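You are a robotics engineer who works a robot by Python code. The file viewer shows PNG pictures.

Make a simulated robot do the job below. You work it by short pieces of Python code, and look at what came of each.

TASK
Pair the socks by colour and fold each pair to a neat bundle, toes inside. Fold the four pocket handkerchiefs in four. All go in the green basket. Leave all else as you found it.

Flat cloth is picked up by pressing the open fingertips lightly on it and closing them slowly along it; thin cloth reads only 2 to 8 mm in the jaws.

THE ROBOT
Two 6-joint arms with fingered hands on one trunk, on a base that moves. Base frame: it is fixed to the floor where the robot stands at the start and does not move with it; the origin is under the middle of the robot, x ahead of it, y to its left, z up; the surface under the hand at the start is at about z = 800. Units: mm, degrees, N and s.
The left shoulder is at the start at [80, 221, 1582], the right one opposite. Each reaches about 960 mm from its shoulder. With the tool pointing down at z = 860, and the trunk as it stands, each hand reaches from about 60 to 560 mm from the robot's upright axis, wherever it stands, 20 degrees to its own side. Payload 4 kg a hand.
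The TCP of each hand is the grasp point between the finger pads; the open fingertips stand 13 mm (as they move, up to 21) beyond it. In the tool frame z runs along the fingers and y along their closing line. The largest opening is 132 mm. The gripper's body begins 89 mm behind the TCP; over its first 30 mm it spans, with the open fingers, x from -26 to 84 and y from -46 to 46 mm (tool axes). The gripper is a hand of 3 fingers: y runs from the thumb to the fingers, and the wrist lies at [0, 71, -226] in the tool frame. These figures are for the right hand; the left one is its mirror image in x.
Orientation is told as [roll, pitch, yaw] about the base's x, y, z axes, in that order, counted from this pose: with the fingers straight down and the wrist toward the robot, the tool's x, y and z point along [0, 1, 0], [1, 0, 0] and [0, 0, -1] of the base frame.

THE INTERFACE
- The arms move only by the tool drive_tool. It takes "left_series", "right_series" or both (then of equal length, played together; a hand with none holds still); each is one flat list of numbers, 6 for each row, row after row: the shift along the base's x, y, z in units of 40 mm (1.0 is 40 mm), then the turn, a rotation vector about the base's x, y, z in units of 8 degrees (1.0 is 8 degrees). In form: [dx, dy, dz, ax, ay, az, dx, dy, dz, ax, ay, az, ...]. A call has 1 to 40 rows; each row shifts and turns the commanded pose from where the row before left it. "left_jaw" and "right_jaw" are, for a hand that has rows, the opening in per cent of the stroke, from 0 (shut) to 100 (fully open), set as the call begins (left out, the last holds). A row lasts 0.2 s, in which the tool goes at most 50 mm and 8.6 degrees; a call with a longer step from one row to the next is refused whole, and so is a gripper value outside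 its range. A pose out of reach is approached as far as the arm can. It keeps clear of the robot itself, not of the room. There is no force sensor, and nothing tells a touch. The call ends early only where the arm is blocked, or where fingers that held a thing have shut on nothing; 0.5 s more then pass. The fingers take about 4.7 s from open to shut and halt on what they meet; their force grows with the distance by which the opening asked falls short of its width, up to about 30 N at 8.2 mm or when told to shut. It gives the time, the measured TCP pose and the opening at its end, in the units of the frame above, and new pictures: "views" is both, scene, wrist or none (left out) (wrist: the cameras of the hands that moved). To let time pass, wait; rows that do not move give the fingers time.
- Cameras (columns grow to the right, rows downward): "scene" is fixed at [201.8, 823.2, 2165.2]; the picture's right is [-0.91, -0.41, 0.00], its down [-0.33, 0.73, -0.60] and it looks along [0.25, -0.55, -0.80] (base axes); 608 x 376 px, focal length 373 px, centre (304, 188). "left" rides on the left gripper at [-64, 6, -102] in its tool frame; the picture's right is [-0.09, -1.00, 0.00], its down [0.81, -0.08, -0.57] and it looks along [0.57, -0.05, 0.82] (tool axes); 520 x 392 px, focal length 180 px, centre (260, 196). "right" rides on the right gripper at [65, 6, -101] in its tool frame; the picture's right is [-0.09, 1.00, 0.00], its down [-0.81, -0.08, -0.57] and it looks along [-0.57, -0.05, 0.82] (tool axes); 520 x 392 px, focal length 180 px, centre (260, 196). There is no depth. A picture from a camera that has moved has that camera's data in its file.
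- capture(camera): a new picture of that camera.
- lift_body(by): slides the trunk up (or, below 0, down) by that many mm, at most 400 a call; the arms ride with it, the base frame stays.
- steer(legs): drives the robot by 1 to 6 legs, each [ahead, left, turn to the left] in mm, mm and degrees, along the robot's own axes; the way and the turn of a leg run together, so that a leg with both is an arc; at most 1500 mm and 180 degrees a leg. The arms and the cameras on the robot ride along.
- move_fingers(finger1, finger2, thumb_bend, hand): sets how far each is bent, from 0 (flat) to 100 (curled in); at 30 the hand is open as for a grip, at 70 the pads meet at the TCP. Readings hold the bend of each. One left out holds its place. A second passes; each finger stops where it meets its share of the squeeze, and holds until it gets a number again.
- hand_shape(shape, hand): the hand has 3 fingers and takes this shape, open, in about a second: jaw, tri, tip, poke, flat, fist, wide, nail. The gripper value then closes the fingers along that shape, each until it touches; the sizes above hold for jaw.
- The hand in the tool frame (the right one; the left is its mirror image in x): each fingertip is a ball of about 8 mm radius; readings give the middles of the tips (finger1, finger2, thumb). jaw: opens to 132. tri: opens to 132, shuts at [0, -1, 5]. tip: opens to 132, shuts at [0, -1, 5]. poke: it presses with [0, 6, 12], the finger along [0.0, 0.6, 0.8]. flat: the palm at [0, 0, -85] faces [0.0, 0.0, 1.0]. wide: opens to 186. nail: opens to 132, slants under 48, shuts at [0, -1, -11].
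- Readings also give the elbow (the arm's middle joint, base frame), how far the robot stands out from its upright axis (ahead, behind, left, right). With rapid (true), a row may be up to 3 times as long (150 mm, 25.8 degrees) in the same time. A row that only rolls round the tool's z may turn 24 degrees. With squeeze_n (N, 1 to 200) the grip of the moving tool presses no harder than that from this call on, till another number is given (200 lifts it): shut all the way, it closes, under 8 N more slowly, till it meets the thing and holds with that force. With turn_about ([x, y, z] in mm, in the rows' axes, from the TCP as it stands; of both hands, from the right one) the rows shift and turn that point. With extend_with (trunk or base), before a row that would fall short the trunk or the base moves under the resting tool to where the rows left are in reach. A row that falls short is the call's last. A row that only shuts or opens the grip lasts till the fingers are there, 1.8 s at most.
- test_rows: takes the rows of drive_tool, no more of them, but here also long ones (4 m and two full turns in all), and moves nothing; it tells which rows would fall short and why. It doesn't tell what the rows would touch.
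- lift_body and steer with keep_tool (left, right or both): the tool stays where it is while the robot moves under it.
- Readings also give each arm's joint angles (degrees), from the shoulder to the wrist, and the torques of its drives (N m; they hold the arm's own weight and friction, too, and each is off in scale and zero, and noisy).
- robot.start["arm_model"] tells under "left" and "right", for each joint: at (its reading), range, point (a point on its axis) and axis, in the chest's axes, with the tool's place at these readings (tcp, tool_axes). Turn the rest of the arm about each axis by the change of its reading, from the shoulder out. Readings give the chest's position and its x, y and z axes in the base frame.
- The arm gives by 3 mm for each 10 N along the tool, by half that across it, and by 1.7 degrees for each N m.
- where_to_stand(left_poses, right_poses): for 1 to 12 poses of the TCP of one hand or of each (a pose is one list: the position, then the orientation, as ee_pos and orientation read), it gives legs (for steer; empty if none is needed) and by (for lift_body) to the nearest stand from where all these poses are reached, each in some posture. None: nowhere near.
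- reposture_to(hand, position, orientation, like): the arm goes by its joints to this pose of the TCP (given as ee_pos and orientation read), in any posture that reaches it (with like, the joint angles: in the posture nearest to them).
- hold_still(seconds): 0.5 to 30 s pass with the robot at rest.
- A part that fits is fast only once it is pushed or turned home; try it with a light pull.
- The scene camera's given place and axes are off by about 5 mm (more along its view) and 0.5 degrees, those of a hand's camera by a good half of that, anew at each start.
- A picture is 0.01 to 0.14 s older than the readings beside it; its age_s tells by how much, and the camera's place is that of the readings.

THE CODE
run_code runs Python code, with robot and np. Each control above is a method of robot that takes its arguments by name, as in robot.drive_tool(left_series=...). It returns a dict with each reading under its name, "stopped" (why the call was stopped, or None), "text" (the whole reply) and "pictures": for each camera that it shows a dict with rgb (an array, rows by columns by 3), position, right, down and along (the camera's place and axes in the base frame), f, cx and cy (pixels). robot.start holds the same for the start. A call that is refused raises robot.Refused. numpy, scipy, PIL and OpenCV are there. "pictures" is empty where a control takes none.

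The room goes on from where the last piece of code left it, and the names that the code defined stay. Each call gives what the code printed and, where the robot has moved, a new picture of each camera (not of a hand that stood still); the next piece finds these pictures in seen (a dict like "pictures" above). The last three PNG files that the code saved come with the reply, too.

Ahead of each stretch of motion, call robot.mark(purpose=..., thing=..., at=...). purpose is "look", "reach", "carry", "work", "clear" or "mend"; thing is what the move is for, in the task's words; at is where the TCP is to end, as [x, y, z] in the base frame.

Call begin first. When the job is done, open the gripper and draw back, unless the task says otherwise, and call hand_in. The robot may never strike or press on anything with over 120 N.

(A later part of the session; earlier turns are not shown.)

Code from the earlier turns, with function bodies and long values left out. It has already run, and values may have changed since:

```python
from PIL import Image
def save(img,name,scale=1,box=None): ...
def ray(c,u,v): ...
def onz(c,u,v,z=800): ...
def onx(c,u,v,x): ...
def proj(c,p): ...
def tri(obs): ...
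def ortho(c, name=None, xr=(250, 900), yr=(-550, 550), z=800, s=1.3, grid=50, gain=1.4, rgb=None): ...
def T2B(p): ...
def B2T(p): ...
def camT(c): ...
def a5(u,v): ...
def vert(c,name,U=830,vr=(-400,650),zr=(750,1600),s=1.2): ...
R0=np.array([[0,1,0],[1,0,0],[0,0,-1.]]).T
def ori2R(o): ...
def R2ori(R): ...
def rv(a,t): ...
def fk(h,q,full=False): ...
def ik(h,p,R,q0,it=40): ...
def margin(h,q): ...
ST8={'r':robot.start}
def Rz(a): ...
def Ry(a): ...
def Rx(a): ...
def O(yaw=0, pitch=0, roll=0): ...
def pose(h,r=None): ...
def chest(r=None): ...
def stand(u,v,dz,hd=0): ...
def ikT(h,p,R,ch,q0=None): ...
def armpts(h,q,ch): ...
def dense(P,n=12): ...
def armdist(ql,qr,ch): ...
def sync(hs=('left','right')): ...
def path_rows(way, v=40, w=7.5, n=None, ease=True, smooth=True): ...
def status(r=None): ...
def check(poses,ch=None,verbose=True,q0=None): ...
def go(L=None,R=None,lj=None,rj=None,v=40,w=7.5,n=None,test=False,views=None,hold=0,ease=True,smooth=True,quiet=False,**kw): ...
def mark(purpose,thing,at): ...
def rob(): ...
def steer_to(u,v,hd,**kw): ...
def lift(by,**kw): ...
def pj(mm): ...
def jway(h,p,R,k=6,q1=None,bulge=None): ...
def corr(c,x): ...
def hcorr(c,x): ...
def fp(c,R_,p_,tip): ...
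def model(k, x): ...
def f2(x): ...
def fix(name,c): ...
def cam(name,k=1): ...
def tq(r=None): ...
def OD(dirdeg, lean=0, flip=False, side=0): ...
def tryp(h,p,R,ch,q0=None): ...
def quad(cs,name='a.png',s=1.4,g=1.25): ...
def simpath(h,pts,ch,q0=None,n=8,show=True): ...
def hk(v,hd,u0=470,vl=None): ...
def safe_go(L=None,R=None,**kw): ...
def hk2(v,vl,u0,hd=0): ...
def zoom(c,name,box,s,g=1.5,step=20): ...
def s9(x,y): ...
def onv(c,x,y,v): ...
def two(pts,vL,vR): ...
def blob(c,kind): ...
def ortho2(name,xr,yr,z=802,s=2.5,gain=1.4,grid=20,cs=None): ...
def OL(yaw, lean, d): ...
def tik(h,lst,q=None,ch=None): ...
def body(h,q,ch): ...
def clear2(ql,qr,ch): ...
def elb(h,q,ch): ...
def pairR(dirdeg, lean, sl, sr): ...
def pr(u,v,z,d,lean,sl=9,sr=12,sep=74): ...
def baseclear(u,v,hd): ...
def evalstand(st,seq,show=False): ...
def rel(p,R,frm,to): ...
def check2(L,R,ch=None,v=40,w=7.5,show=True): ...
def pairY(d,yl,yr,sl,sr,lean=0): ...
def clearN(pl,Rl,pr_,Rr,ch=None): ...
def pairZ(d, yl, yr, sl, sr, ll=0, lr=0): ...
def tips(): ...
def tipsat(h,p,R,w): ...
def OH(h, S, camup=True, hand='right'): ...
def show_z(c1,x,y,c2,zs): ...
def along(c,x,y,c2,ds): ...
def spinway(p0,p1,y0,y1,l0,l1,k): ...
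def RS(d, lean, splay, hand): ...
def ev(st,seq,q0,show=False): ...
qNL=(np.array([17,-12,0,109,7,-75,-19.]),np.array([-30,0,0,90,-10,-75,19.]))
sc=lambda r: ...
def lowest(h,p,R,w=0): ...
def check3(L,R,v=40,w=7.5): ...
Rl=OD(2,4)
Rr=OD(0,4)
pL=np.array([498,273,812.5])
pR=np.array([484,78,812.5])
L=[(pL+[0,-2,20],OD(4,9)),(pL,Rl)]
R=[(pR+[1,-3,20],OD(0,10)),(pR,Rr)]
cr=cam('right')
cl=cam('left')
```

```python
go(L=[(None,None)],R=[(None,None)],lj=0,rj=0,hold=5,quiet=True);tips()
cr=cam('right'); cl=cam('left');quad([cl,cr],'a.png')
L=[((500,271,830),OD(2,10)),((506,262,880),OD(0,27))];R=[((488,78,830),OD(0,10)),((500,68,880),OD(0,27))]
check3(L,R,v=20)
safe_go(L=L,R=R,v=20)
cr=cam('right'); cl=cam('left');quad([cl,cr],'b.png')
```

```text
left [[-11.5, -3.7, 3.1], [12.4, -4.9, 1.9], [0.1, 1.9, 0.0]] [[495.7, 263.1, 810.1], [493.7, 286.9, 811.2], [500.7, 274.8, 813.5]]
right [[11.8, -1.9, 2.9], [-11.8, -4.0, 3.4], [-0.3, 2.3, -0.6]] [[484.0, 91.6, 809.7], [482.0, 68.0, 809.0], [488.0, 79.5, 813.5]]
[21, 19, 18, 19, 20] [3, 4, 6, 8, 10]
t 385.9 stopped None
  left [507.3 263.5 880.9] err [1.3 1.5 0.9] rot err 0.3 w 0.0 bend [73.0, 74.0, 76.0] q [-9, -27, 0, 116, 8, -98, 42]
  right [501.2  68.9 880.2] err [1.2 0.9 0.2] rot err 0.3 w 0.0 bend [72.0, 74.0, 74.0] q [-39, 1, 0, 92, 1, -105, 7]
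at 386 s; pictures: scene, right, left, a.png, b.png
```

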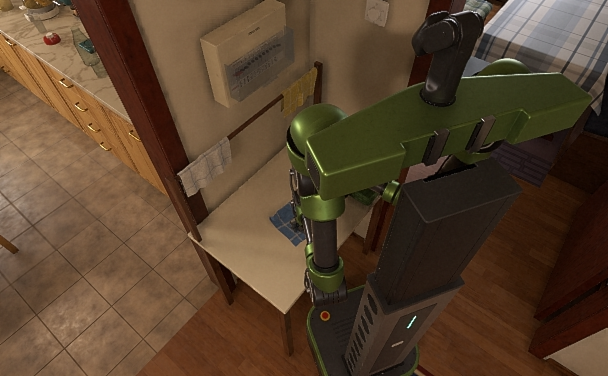

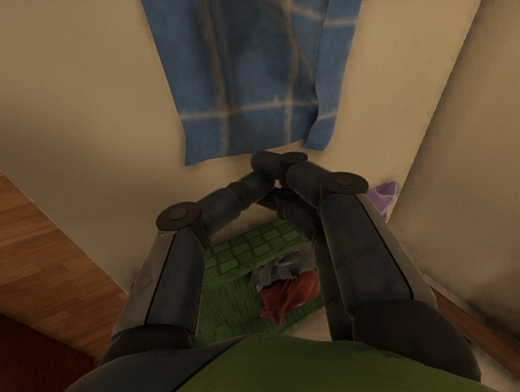

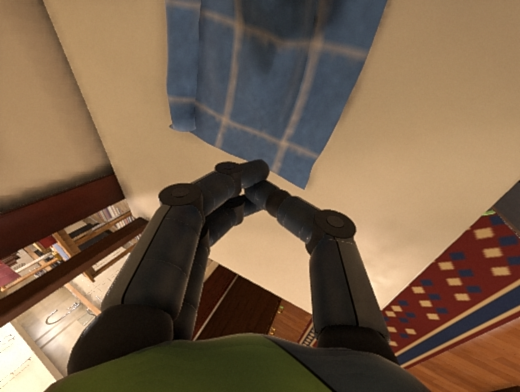

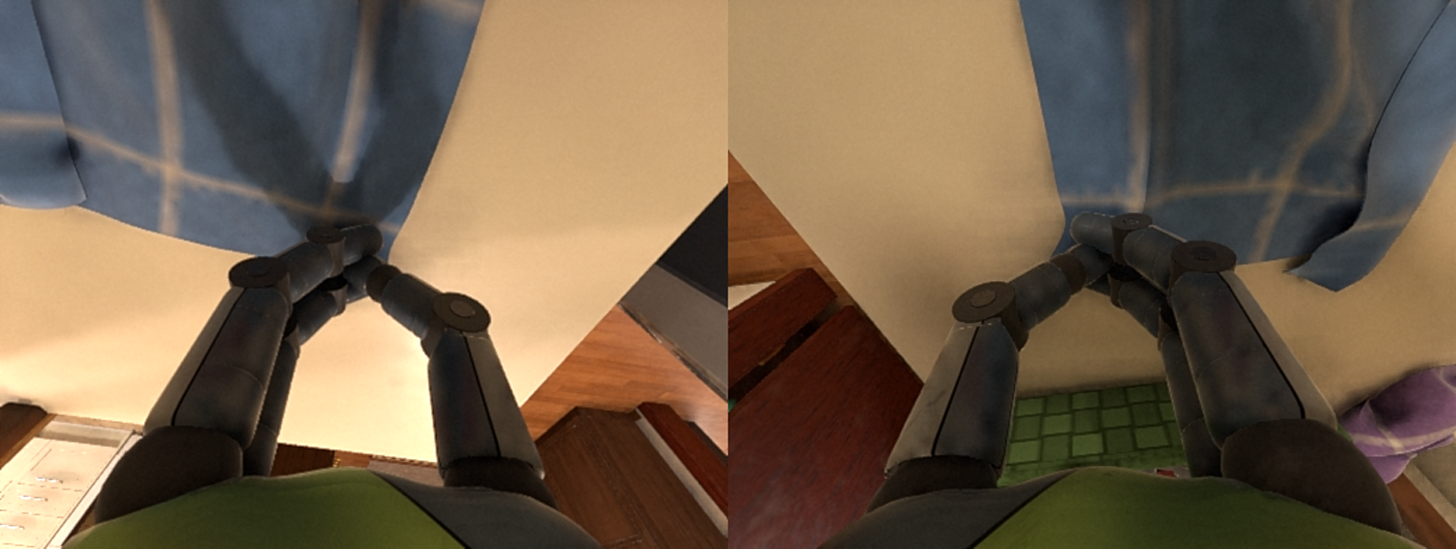

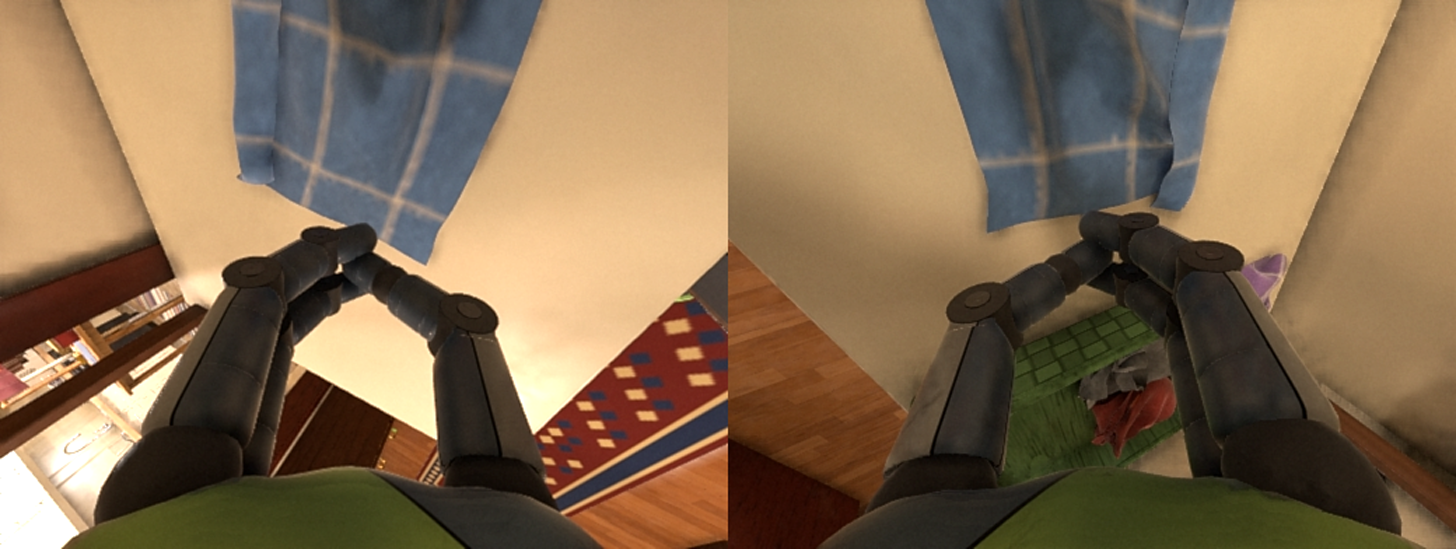

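```python
def OG(face,lean,splay):
    # natural hold; cloth runs out along face, lean from vertical; splay turns the fingers about the closing line (+ = toward the left)
    return Rz(face)@Ry(-lean)@Rx(splay)@R0
print(OG(0,90,30)[:,2].round(2),OG(0,0,30)[:,2].round(2))
T1=[(((520,270,814),OD(0,25)),((500,85,814),OD(0,25))),(((365,225,814),OD(0,35)),((365,40,814),OD(0,35)))]
T2=[(((300,222,800),OG(0,70,-10)),((300,22,800),OG(0,70,0))),(((342,222,803),OG(0,70,-10)),((342,22,803),OG(0,70,0)))]
def pairF(c,face,lean,sep,sl,sr):
    e=Rz(face)@np.array([0,1.,0]);c=np.array(c,float)
    return ((c+e*sep/2,OG(face,lean,-sl)),(c-e*sep/2,OG(face,lean,sr)))
T3=[pairF((420,110,950),-30,60,200,0,10),pairF((440,130,1030),-60,55,200,0,20),pairF((442,140,1030),-90,45,200,0,35)]
T4=[pairF((442,60,942),-90,40,200,0,35),pairF((442,15,892),-90,40,200,0,35),pairF((442,110,826),-90,35,200,0,30)]
T5=[pairF((300,70,800),0,70,78,35,35),pairF((342,70,803),0,70,78,35,35)]
T6=[pairF((370,0,950),0,65,78,35,35),pairF((365,-130,1040),0,60,78,35,35),pairF((470,-130,905),0,55,78,35,35),pairF((390,-130,868),0,60,78,35,35)]
res=[]
for hd in(-15,-25,-35,-45):
  for u in(-80,-40,0):
    for v in(180,230,280):
      for dz in(-70,-150):
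        st=(u,v,dz,hd);res.append((st,0,ev(st,T1+T2,qNL),ev(st,T2[1:]+T3+T4,qNL),ev(st,T5+T6,qNL)))
for r in sorted(res,key=lambda r:-sc(r))[:12]: print(r)
```

```text
[ 0.87  0.5  -0.  ] [ 0.    0.5  -0.87]
((-80, 180, -70, -15), 0, (0, 22, 11), (0, 9, 5), (0, 5, 38))
((-80, 230, -70, -15), 0, (0, 24, 11), (0, 11, 33), (0, 4, 38))
((-40, 230, -70, -25), 0, (0, 20, 11), (0, 5, 34), (0, 4, 38))
((-40, 180, -70, -15), 0, (0, 20, 11), (0, 6, 12), (0, 3, 38))
((-40, 280, -70, -25), 0, (0, 21, 11), (0, 7, 46), (0, 3, 38))
((0, 180, -70, -25), 0, (0, 13, 11), (0, 3, 5), (0, 3, 38))
((0, 230, -70, -35), 0, (0, 17, 11), (0, 3, 27), (0, 3, 38))
((0, 280, -70, -35), 0, (0, 20, 11), (0, 4, 46), (0, 3, 38))
((-40, 230, -70, -15), 0, (0, 21, 11), (0, 8, 45), (0, 1, 38))
((0, 230, -70, -25), 0, (0, 19, 11), (0, 4, 44), (0, 1, 38))
((-40, 280, -70, -15), 0, (0, 23, 11), (0, 10, 46), (0, 0, 38))
((0, 180, -70, -15), 0, (0, 19, 11), (0, 5, 19), (0, 0, 38))
at 386 s; pictures: none, as the robot has not moved
```

```python
st=(-50,220,-70,-18)
ev(st,T1+T2+T3+T4,qNL,True);print();ev(st,T5+T6,qNL,True)
for k in('left','right'): print(robot.start['arm_model'][k]['range'])
```

```text
[520 270 814] 0 14 [-3, 8, 0, 72, 5, -94, 21] [-28, 28, 0, 43, 3, -85, 9]
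[365 225 814] 0 11 [-27, -14, 0, 93, 3, -84, 44] [-25, -5, 0, 84, 1, -85, 7]
[300 222 800] 0 46 [-65, -23, 0, 82, -36, -53, 95] [-27, -24, 0, 82, -8, -29, 15]
[342 222 803] 0 46 [-51, -22, 0, 82, -34, -47, 81] [-25, -19, 0, 79, -6, -31, 11]
[470. 197. 950.] 0 46 [-13, -16, 0, 110, -1, -74, 1] [-33, -18, 0, 110, -8, -73, 38]
[ 527.  180. 1030.] 0 67 [0, 1, 0, 109, 9, -99, -40] [-49, -11, 0, 119, -12, -93, 74]
[ 542.  140. 1030.] 0 34 [-3, 17, 0, 93, 4, -108, -68] [-59, -6, 0, 115, -16, -88, 105]
[542.  60. 942.] 0 91 [-13, 22, 0, 71, -1, -93, -59] [-44, -15, 0, 109, -6, -68, 94]
[542.  15. 892.] 0 98 [-17, 29, 0, 52, -1, -81, -55] [-35, -17, 0, 102, -2, -59, 85]
[542. 110. 826.] 0 88 [-10, 24, 0, 49, -5, -76, -61] [-49, -7, 0, 85, -5, -54, 105]

[300. 109. 800.] 0 38 [-55, -18, 0, 76, -29, -29, 65] [9, -14, 0, 72, 42, -57, -80]
[342. 109. 803.] 0 38 [-44, -16, 0, 75, -16, -26, 44] [4, -9, 0, 68, 42, -56, -76]
[370.  39. 950.] 0 38 [-43, -14, 0, 102, -4, -57, 34] [14, -9, 0, 97, 33, -88, -62]
[ 365.  -91. 1040.] 0 38 [-51, 5, 0, 100, -3, -76, 42] [29, 5, 0, 99, 31, -112, -65]
[470. -91. 905.] 0 38 [-37, 15, 0, 66, 9, -55, 26] [19, 22, 0, 55, 27, -87, -67]
[390. -91. 868.] 0 38 [-48, 9, 0, 65, -2, -46, 40] [26, 11, 0, 62, 29, -84, -78]
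[[-107.0, 107.0], [-66.0, 124.0], [0.0, 0.0], [2.0, 147.0], [-164.0, 164.0], [-115.0, 115.0], [-172.0, 172.0]]
[[-107.0, 107.0], [-66.0, 124.0], [0.0, 0.0], [2.0, 147.0], [-164.0, 164.0], [-115.0, 115.0], [-172.0, 172.0]]
at 386 s; pictures: none, as the robot has not moved
```

```python
cs=cam('scene',2)
ortho(cs,'a.png',xr=(-900,600),yr=(-900,1100),z=0,s=0.55,grid=100)
ortho(cl,'b.png',xr=(-1200,600),yr=(-400,1800),z=0,s=0.45,grid=200)
print(rob())
```

```text
(np.float64(114.35100796404289), np.float64(259.2588223717901), -32.2)
at 386 s; pictures: a.png, b.png
```

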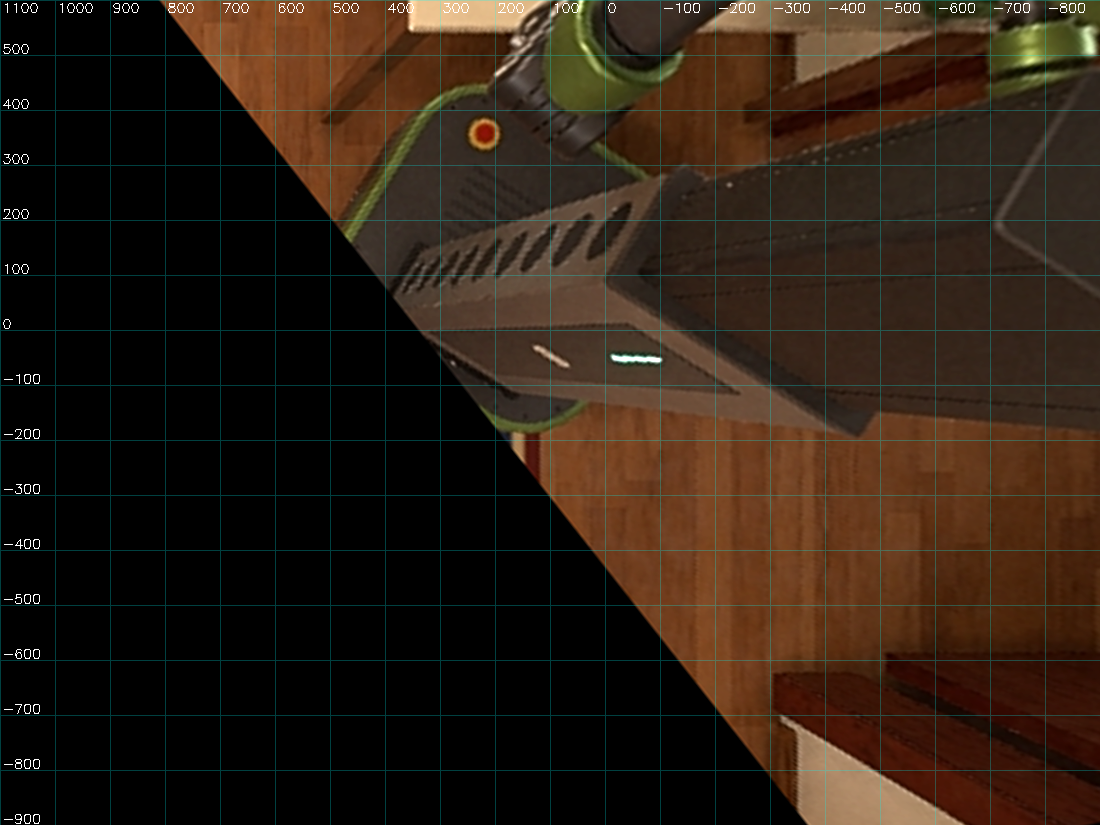

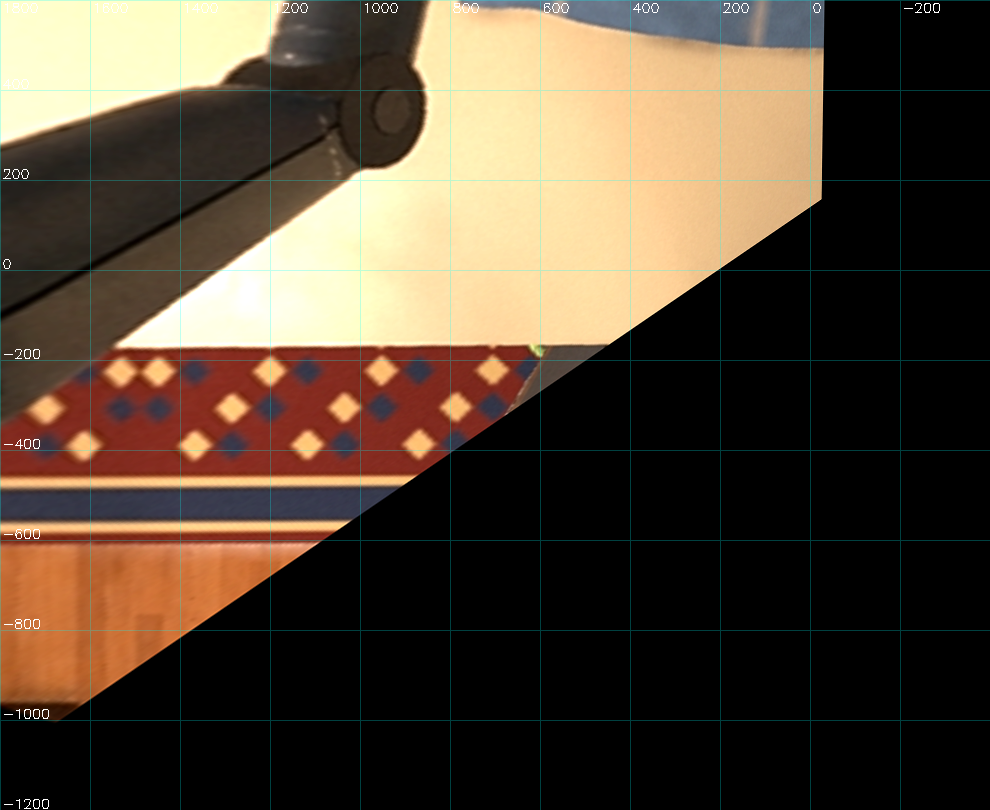

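```python
steer_to(-50,220,-18,keep_tool='both')
cr=cam('right'); cl=cam('left')
ortho2('b.png',(420,740),(0,330),z=803,s=2.2,cs=(cl,cr))
Rd=OD(0,27)
L=[((528,265,835),Rd),((530,266,814),Rd)];R=[((510,88,835),Rd),((512,88,814),Rd)]
check3(L,R);print(clearN(np.array([372,221,814.]),Rd,np.array([369,43,814.]),Rd),clearN(np.array([530,266,814.]),Rd,np.array([512,88,814.]),Rd))
```

```text
robot [-50.4 223.9 -17.8]
t 390.1 stopped None
  left [506.7 263.1 880.2] err [0. 0. 0.] rot err 0.0 w 0.0 bend [74.0, 75.0, 81.0] q [-3, 2, 0, 91, 5, -104, 21]
  right [501.2  69.1 879.6] err [0. 0. 0.] rot err 0.0 w 0.8 bend [71.0, 75.0, 81.0] q [-28, 20, 0, 66, 2, -99, 10]
[7, 7] [16, 23]
[(('body', 'body'), 4), (('flange', 'body'), 52), (('body', 'flange'), 52), (('wrist', 'wrist'), 58)] [(('body', 'body'), 7), (('flange', 'body'), 53), (('body', 'flange'), 54), (('wrist', 'wrist'), 59)]
at 390 s; pictures: scene, b.png
```

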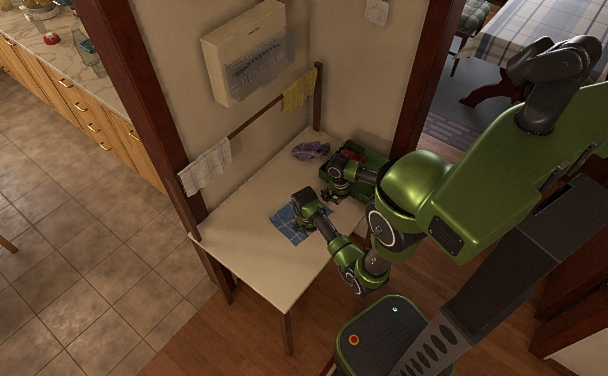

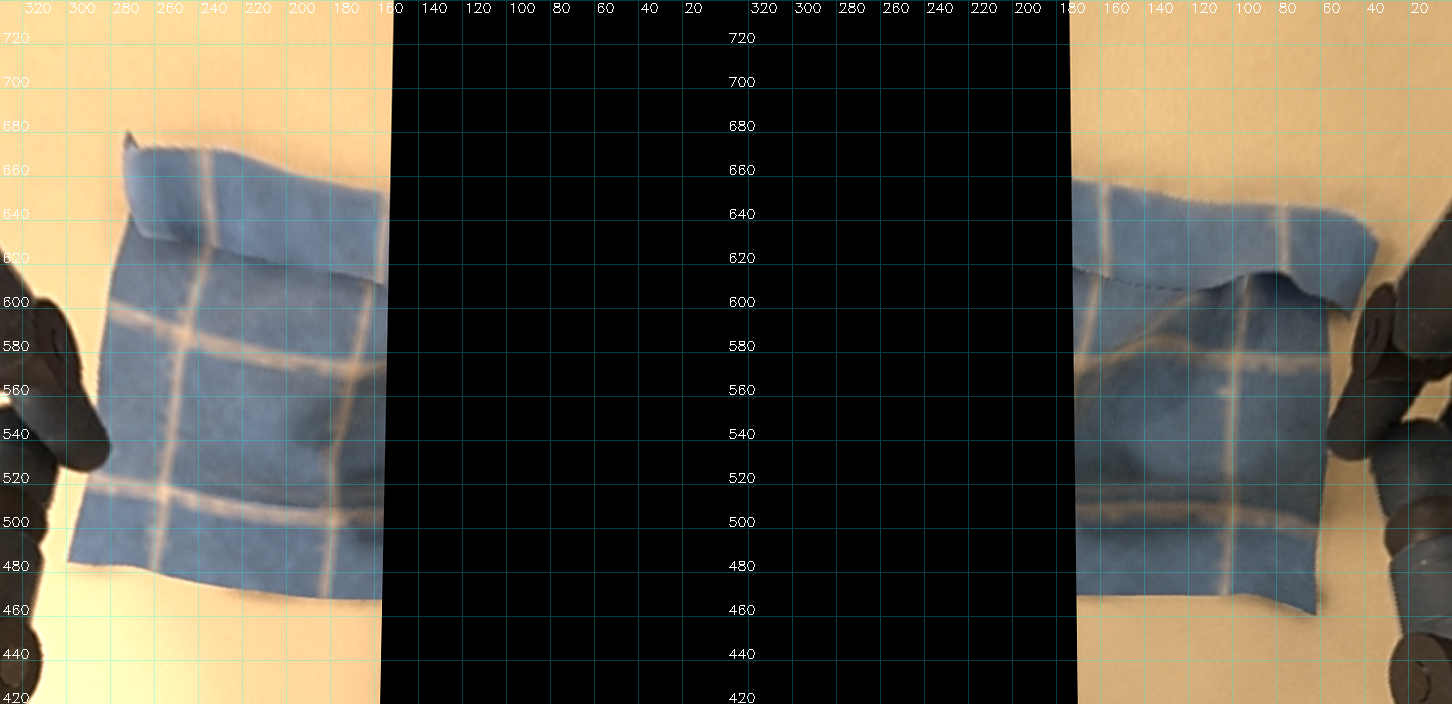

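```python
mark('mend','blue handkerchief',(390,37,824))
L=[((545,270,850),Rd),((548.5,270,824.5),Rd)];R=[((530,80,850),Rd),((533.5,81,824.5),Rd)]
safe_go(L=L,R=R,lj=pj(36),rj=pj(36),v=10);tips()
L=[((392,226,824.5),Rd)];R=[((391,37,824.5),Rd)]
safe_go(L=L,R=R,v=20);tips()
cr=cam('right'); cl=cam('left'); cs=cam('scene',2)
ortho2('b.png',(290,610),(-30,290),z=803,s=1.6,cs=(cl,cr,cs))
quad([cl,cr],'a.png')
```

```text
t 392.4 stopped None
  left [547.7 269.7 826.3] err [-0.8 -0.3  1.8] rot err 0.2 w 35.0 bend [59.0, 59.0, 59.0] q [0, 9, 0, 72, 4, -93, 17]
  right [533.3  81.  825.9] err [-0.2  0.   1.4] rot err 0.3 w 34.6 bend [59.0, 59.0, 60.0] q [-29, 32, 0, 38, 2, -82, 10]
left [[-11.4, 25.7, 5.7], [11.4, 25.8, 5.3], [-0.8, -26.6, 4.2]] [[573.2, 258.2, 832.9], [573.1, 281.0, 833.3], [525.9, 269.0, 810.5]]
right [[11.7, 26.1, 5.0], [-12.3, 26.0, 5.2], [-0.2, -25.5, 3.6]] [[558.8, 92.6, 833.3], [558.8, 68.6, 833.0], [512.2, 80.9, 811.1]]
t 394.9 stopped None
  left [391.8 226.4 826.3] err [-0.2  0.4  1.8] rot err 0.3 w 35.7 bend [59.0, 59.0, 59.0] q [-17, -10, 0, 93, 7, -94, 34]
  right [392.2  37.1 826.7] err [1.2 0.1 2.2] rot err 0.3 w 36.9 bend [59.0, 59.0, 59.0] q [-26, 3, 0, 80, 1, -95, 9]
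left [[-11.4, 25.7, 5.7], [11.4, 25.8, 5.3], [-0.8, -26.6, 4.2]] [[417.3, 215.0, 832.8], [417.2, 237.8, 833.3], [370.0, 225.7, 810.5]]
right [[11.7, 26.1, 5.0], [-12.3, 26.0, 5.2], [-0.2, -27.8, 3.2]] [[417.7, 48.8, 834.2], [417.6, 24.8, 834.0], [368.9, 37.0, 811.1]]
at 395 s; pictures: scene, right, left, b.png, a.png
```

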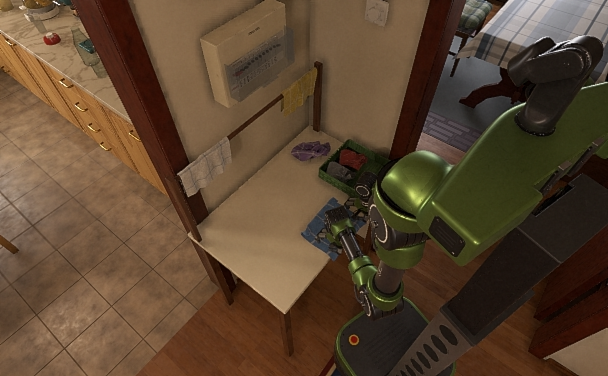

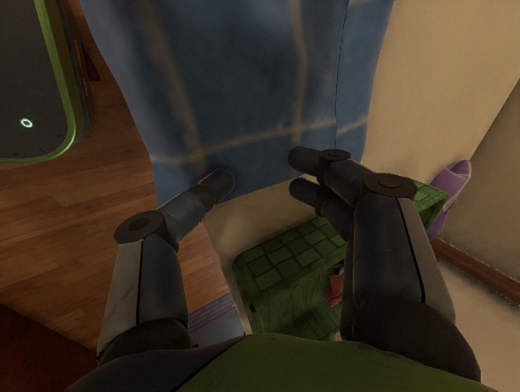

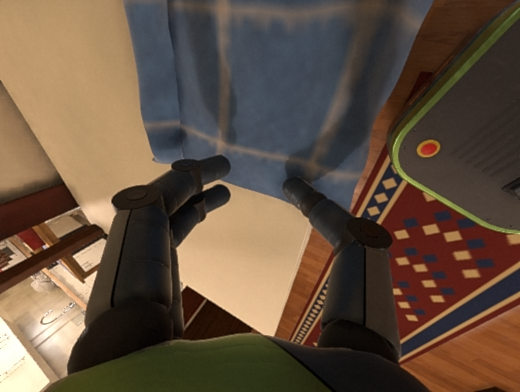

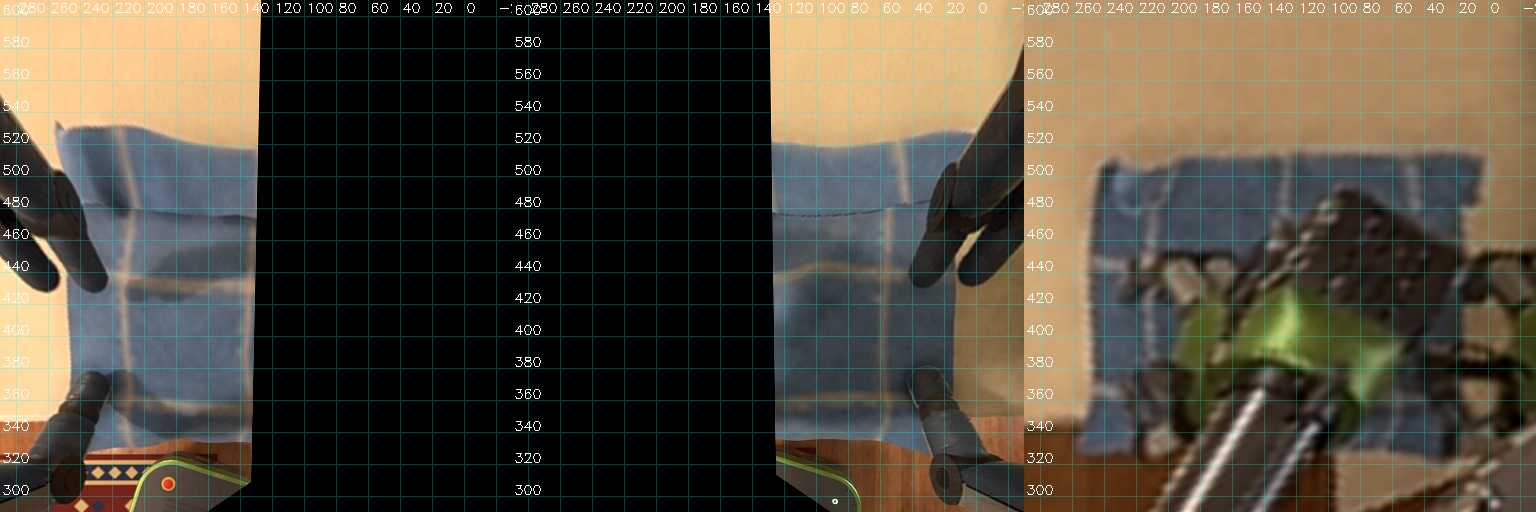

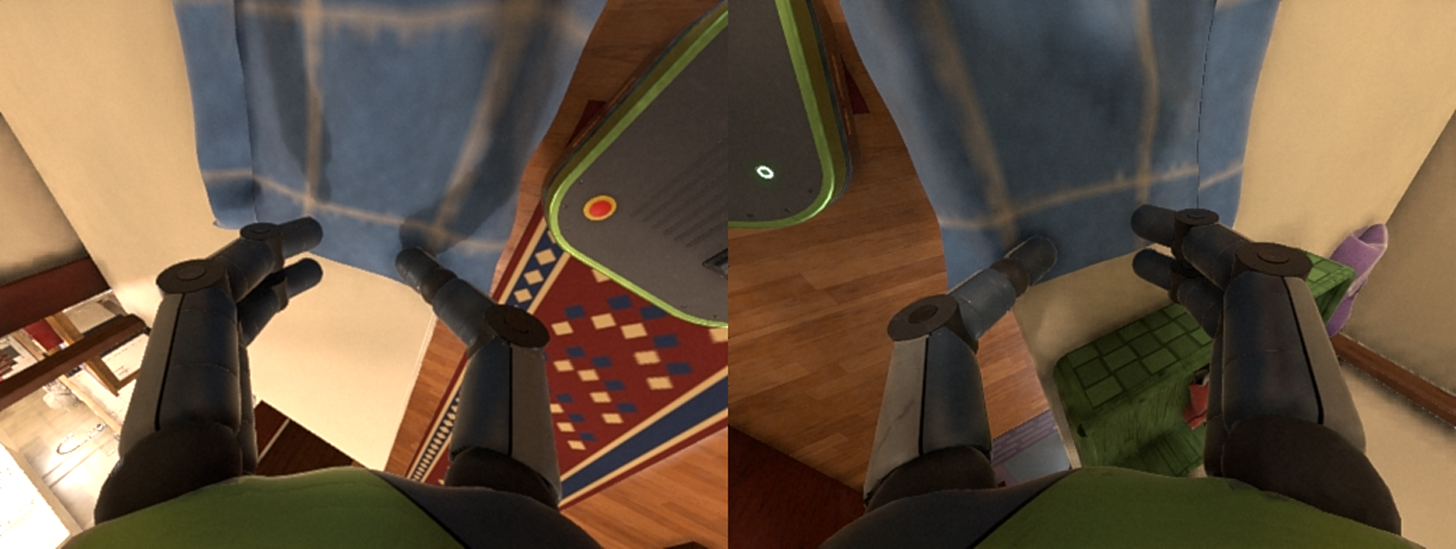

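```python
L=[((388,227,842),OD(0,30)),((335,233,848),OD(0,50)),((298,237,820),OD(0,72)),((300,238,800),OD(0,82))]
R=[((388,37,842),OD(0,30)),((335,35,848),OD(0,50)),((298,34,820),OD(0,72)),((300,34,800),OD(0,82))]
check3(L,R,v=30);check2(L,R,v=30)
mark('mend','blue handkerchief',(335,34,800))
safe_go(L=L,R=R,v=30)
cr=cam('right'); cl=cam('left'); cs=cam('scene',3)
quad([cl,cr],'a.png')
ortho(cs,'b.png',xr=(260,460),yr=(-30,290),z=800,s=3,grid=20)
```

```text
[16, 18, 21, 24, 26, 28, 29, 30, 30] [19, 26, 35, 42, 41, 40, 37, 32, 31]
rows 9 err 0.3 margin 19 clear 16 {'left': [-76, -17, 0, 68, -48, -66, 120], 'right': [-36, -22, 0, 72, -55, -15, 68]}
t 397.7 stopped None
  left [299.9 238.1 801.2] err [-0.1  0.1  1.2] rot err 0.2 w 34.2 bend [59.0, 59.0, 60.0] q [-76, -18, 0, 69, -48, -64, 121]
  right [299.4  34.  800.7] err [-0.6 -0.   0.7] rot err 0.2 w 35.7 bend [59.0, 59.0, 59.0] q [-41, -22, 0, 72, -57, -19, 73]
at 398 s; pictures: scene, right, left, a.png, b.png
```

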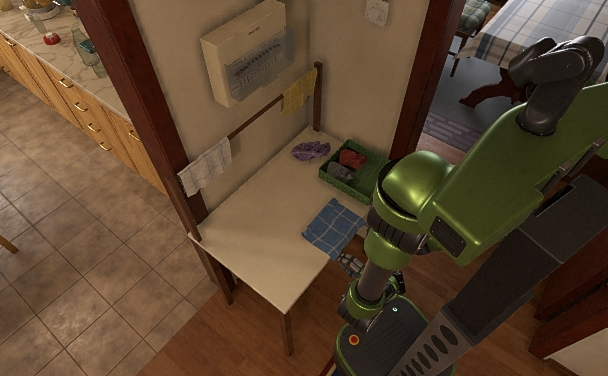

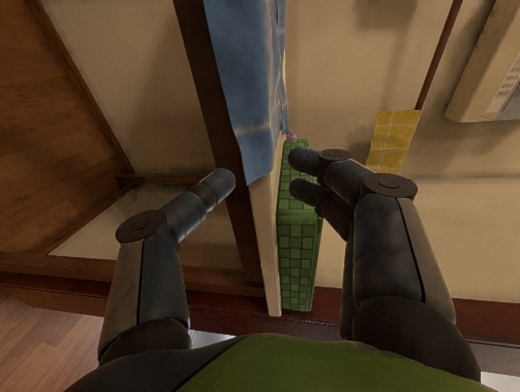

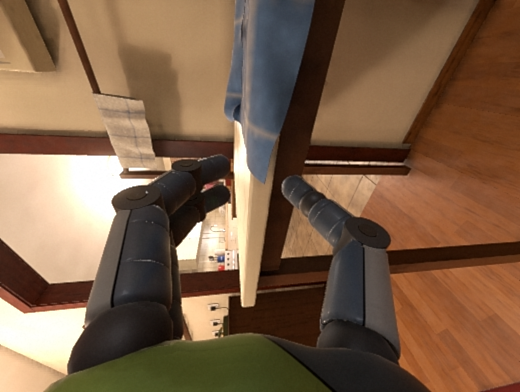

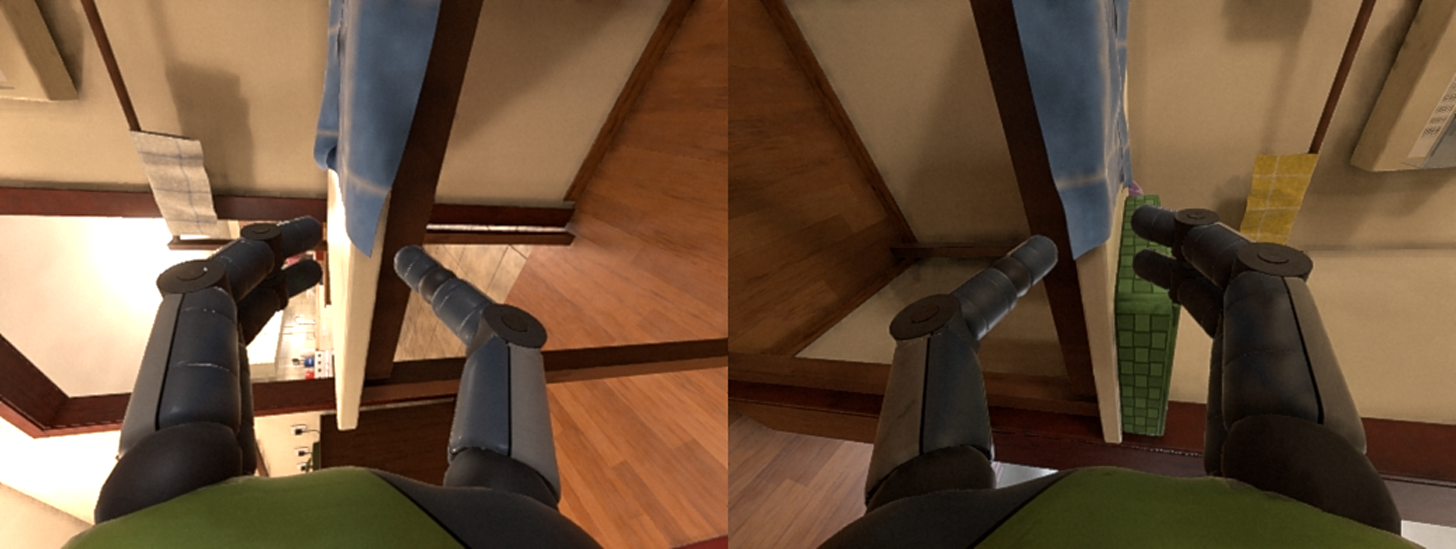

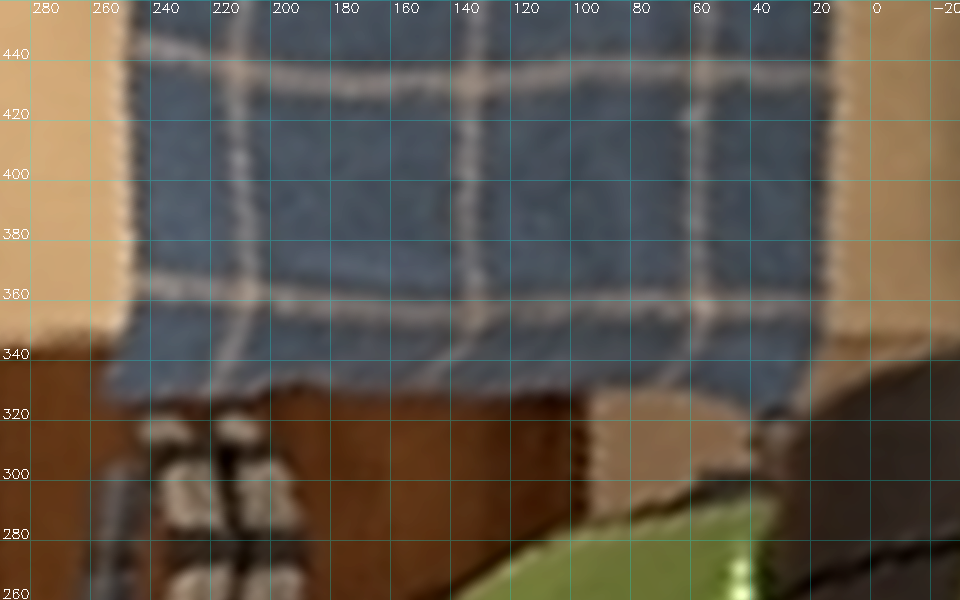

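```python
def sp(u,v,z=800): return tuple(proj(cs,np.array([u,v,z],float))[0])
zoom(cl,'a.png',(215,90,305,210),7,step=10);zoom(cr,'b.png',(205,90,305,210),7,step=10)
print('Lcorner',tri([(cl,264.5,184),(cs,*sp(326,255))]))
print('Lstripe',tri([(cl,278,137),(cs,*sp(327,220))]))
print('Rcorner',tri([(cr,247.5,186),(cs,*sp(320,29))]))
print('Rstripe',tri([(cr,234.5,137),(cs,*sp(330,70))]))
```

```text
Lcorner (array([327.69200796, 251.50100319, 788.5068538 ]), [np.float64(1.5628435551588642), np.float64(1.5628435551589612)])
Lstripe (array([331.11990495, 212.08455699, 781.04545706]), [np.float64(0.7007597804505195), np.float64(0.7007597804504337)])
Rcorner (array([323.13804775,  17.27322853, 783.77502327]), [np.float64(1.9459694671488799), np.float64(1.9459694671488996)])
Rstripe (array([335.72831915,  54.34306205, 775.87421456]), [np.float64(1.7477756613497746), np.float64(1.747775661349776)])
at 398 s; pictures: a.png, b.png
```

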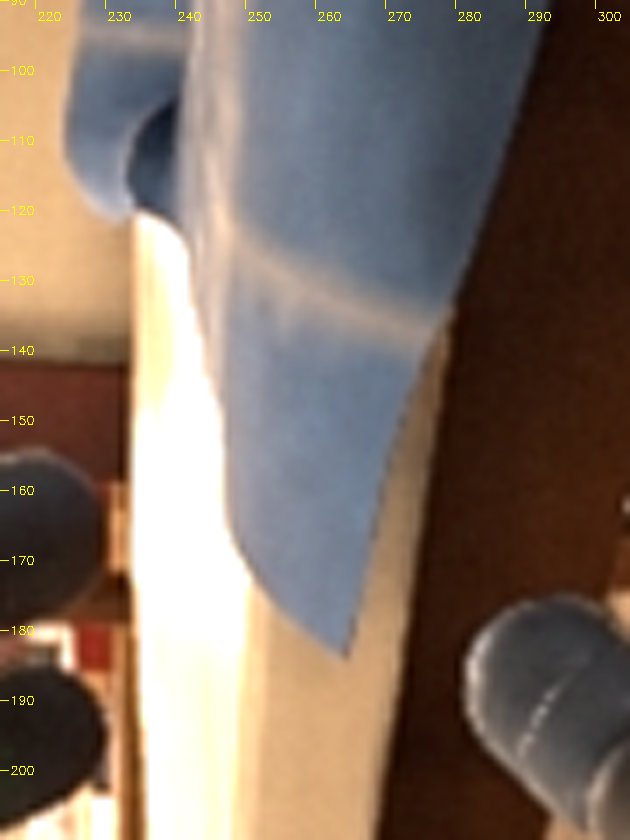

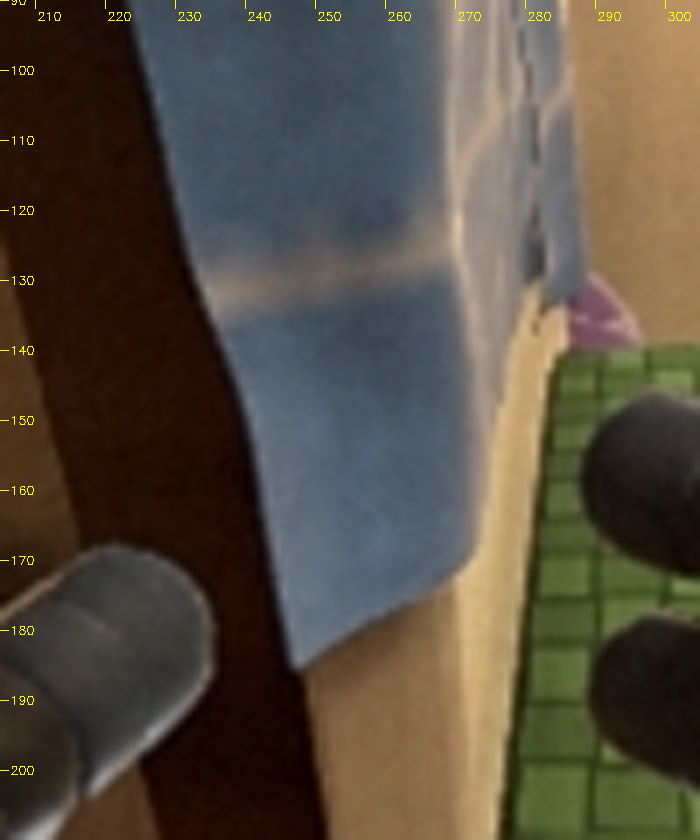

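```python
Rh=OD(0,86)
L=[((312,235,791),Rh),((333,235,791),Rh),((333.5,235,795),Rh)];R=[((312,33.5,787),Rh),((334,33.5,787),Rh),((334,33.5,793),Rh)]
check3(L,R,v=12)
safe_go(L=L,R=R,v=12);tips()
cr=cam('right'); cl=cam('left')
a=Image.fromarray(np.concatenate([cl['rgb'][110:260,180:340],cr['rgb'][110:260,180:340]],1)).resize((1280,600),Image.LANCZOS);a.save('a.png')
```

```text
[29, 28, 28, 28, 28] [31, 33, 37, 40, 40]
t 400.0 stopped None
  left [333.6 236.4 795.9] err [0.1 1.4 0.9] rot err 0.2 w 34.2 bend [59.0, 59.0, 60.0] q [-67, -15, 0, 62, -57, -58, 122]
  right [334.4  34.6 793.5] err [0.4 1.1 0.5] rot err 0.1 w 35.7 bend [59.0, 59.0, 59.0] q [-38, -15, 0, 62, -81, -15, 95]
left [[-11.4, 25.7, 5.7], [11.4, 25.8, 5.3], [0.1, -26.7, 5.1]] [[341.2, 225.1, 821.1], [340.7, 247.9, 821.2], [336.7, 236.5, 768.9]]
right [[11.7, 26.1, 5.0], [-12.3, 26.0, 5.2], [-0.2, -27.8, 3.2]] [[341.2, 46.3, 819.2], [341.4, 22.3, 819.1], [335.7, 34.4, 765.5]]
at 400 s; pictures: scene, right, left, a.png
```

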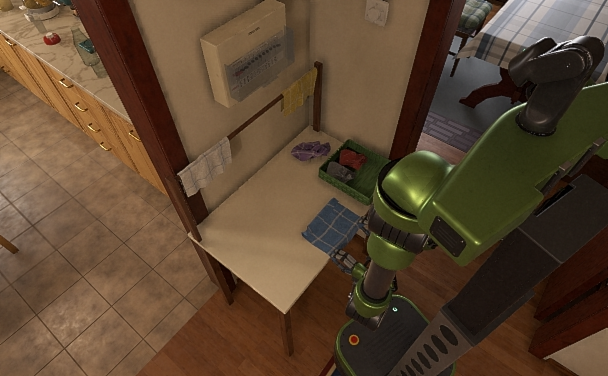

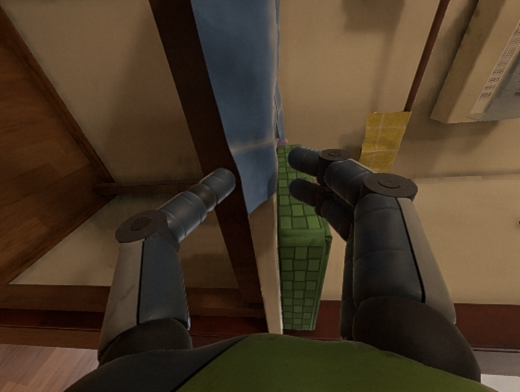

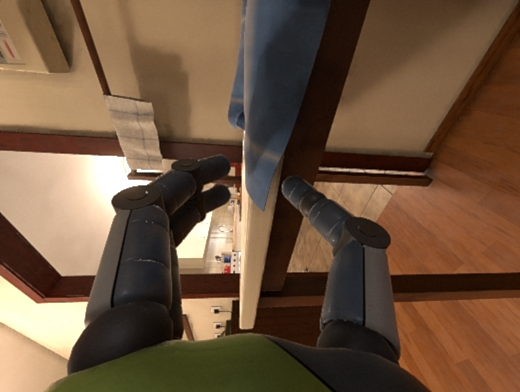

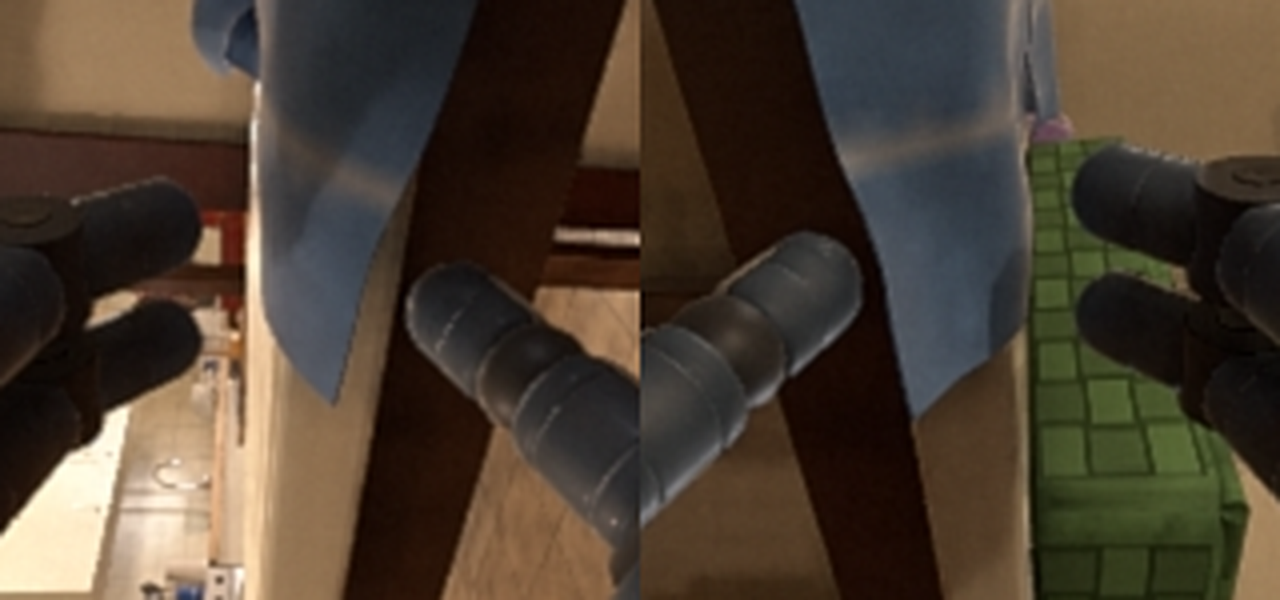

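```python
go(L=[((334.5,235,804),Rh)],R=[((335,33.5,803),Rh)],lj=0,rj=0,n=3,hold=5);tips()
cr=cam('right'); cl=cam('left')
def both(name,box=(180,110,340,260),s=4):
    x0,y0,x1,y1=box
    Image.fromarray(np.clip(np.concatenate([cl['rgb'][y0:y1,x0:x1],cr['rgb'][y0:y1,x0:x1]],1)*1.4,0,255).astype(np.uint8)).resize(((x1-x0)*2*s,(y1-y0)*s),Image.LANCZOS).save(name)
both('a.png')
```

```text
t 402.3 stopped None
  left [334.3 235.8 804.6] err [-0.2  0.8  0.6] rot err 0.3 w 0.0 bend [71.0, 72.0, 70.0] q [-66, -16, 0, 66, -56, -59, 120]
  right [334.9  34.7 803.3] err [-0.1  1.2  0.3] rot err 0.1 w 0.0 bend [71.0, 73.0, 70.0] q [-38, -17, 0, 66, -74, -15, 87]
left [[-11.7, 4.3, 6.5], [11.5, 3.5, 5.9], [0.1, -3.8, 3.7]] [[341.1, 224.1, 808.4], [340.4, 247.3, 807.6], [337.7, 235.9, 800.5]]
right [[12.2, 4.2, 6.3], [-11.9, 0.9, 5.2], [0.3, -4.2, 2.9]] [[341.5, 46.9, 807.1], [340.1, 22.8, 803.8], [337.5, 35.0, 798.9]]
at 403 s; pictures: scene, right, left, a.png
```

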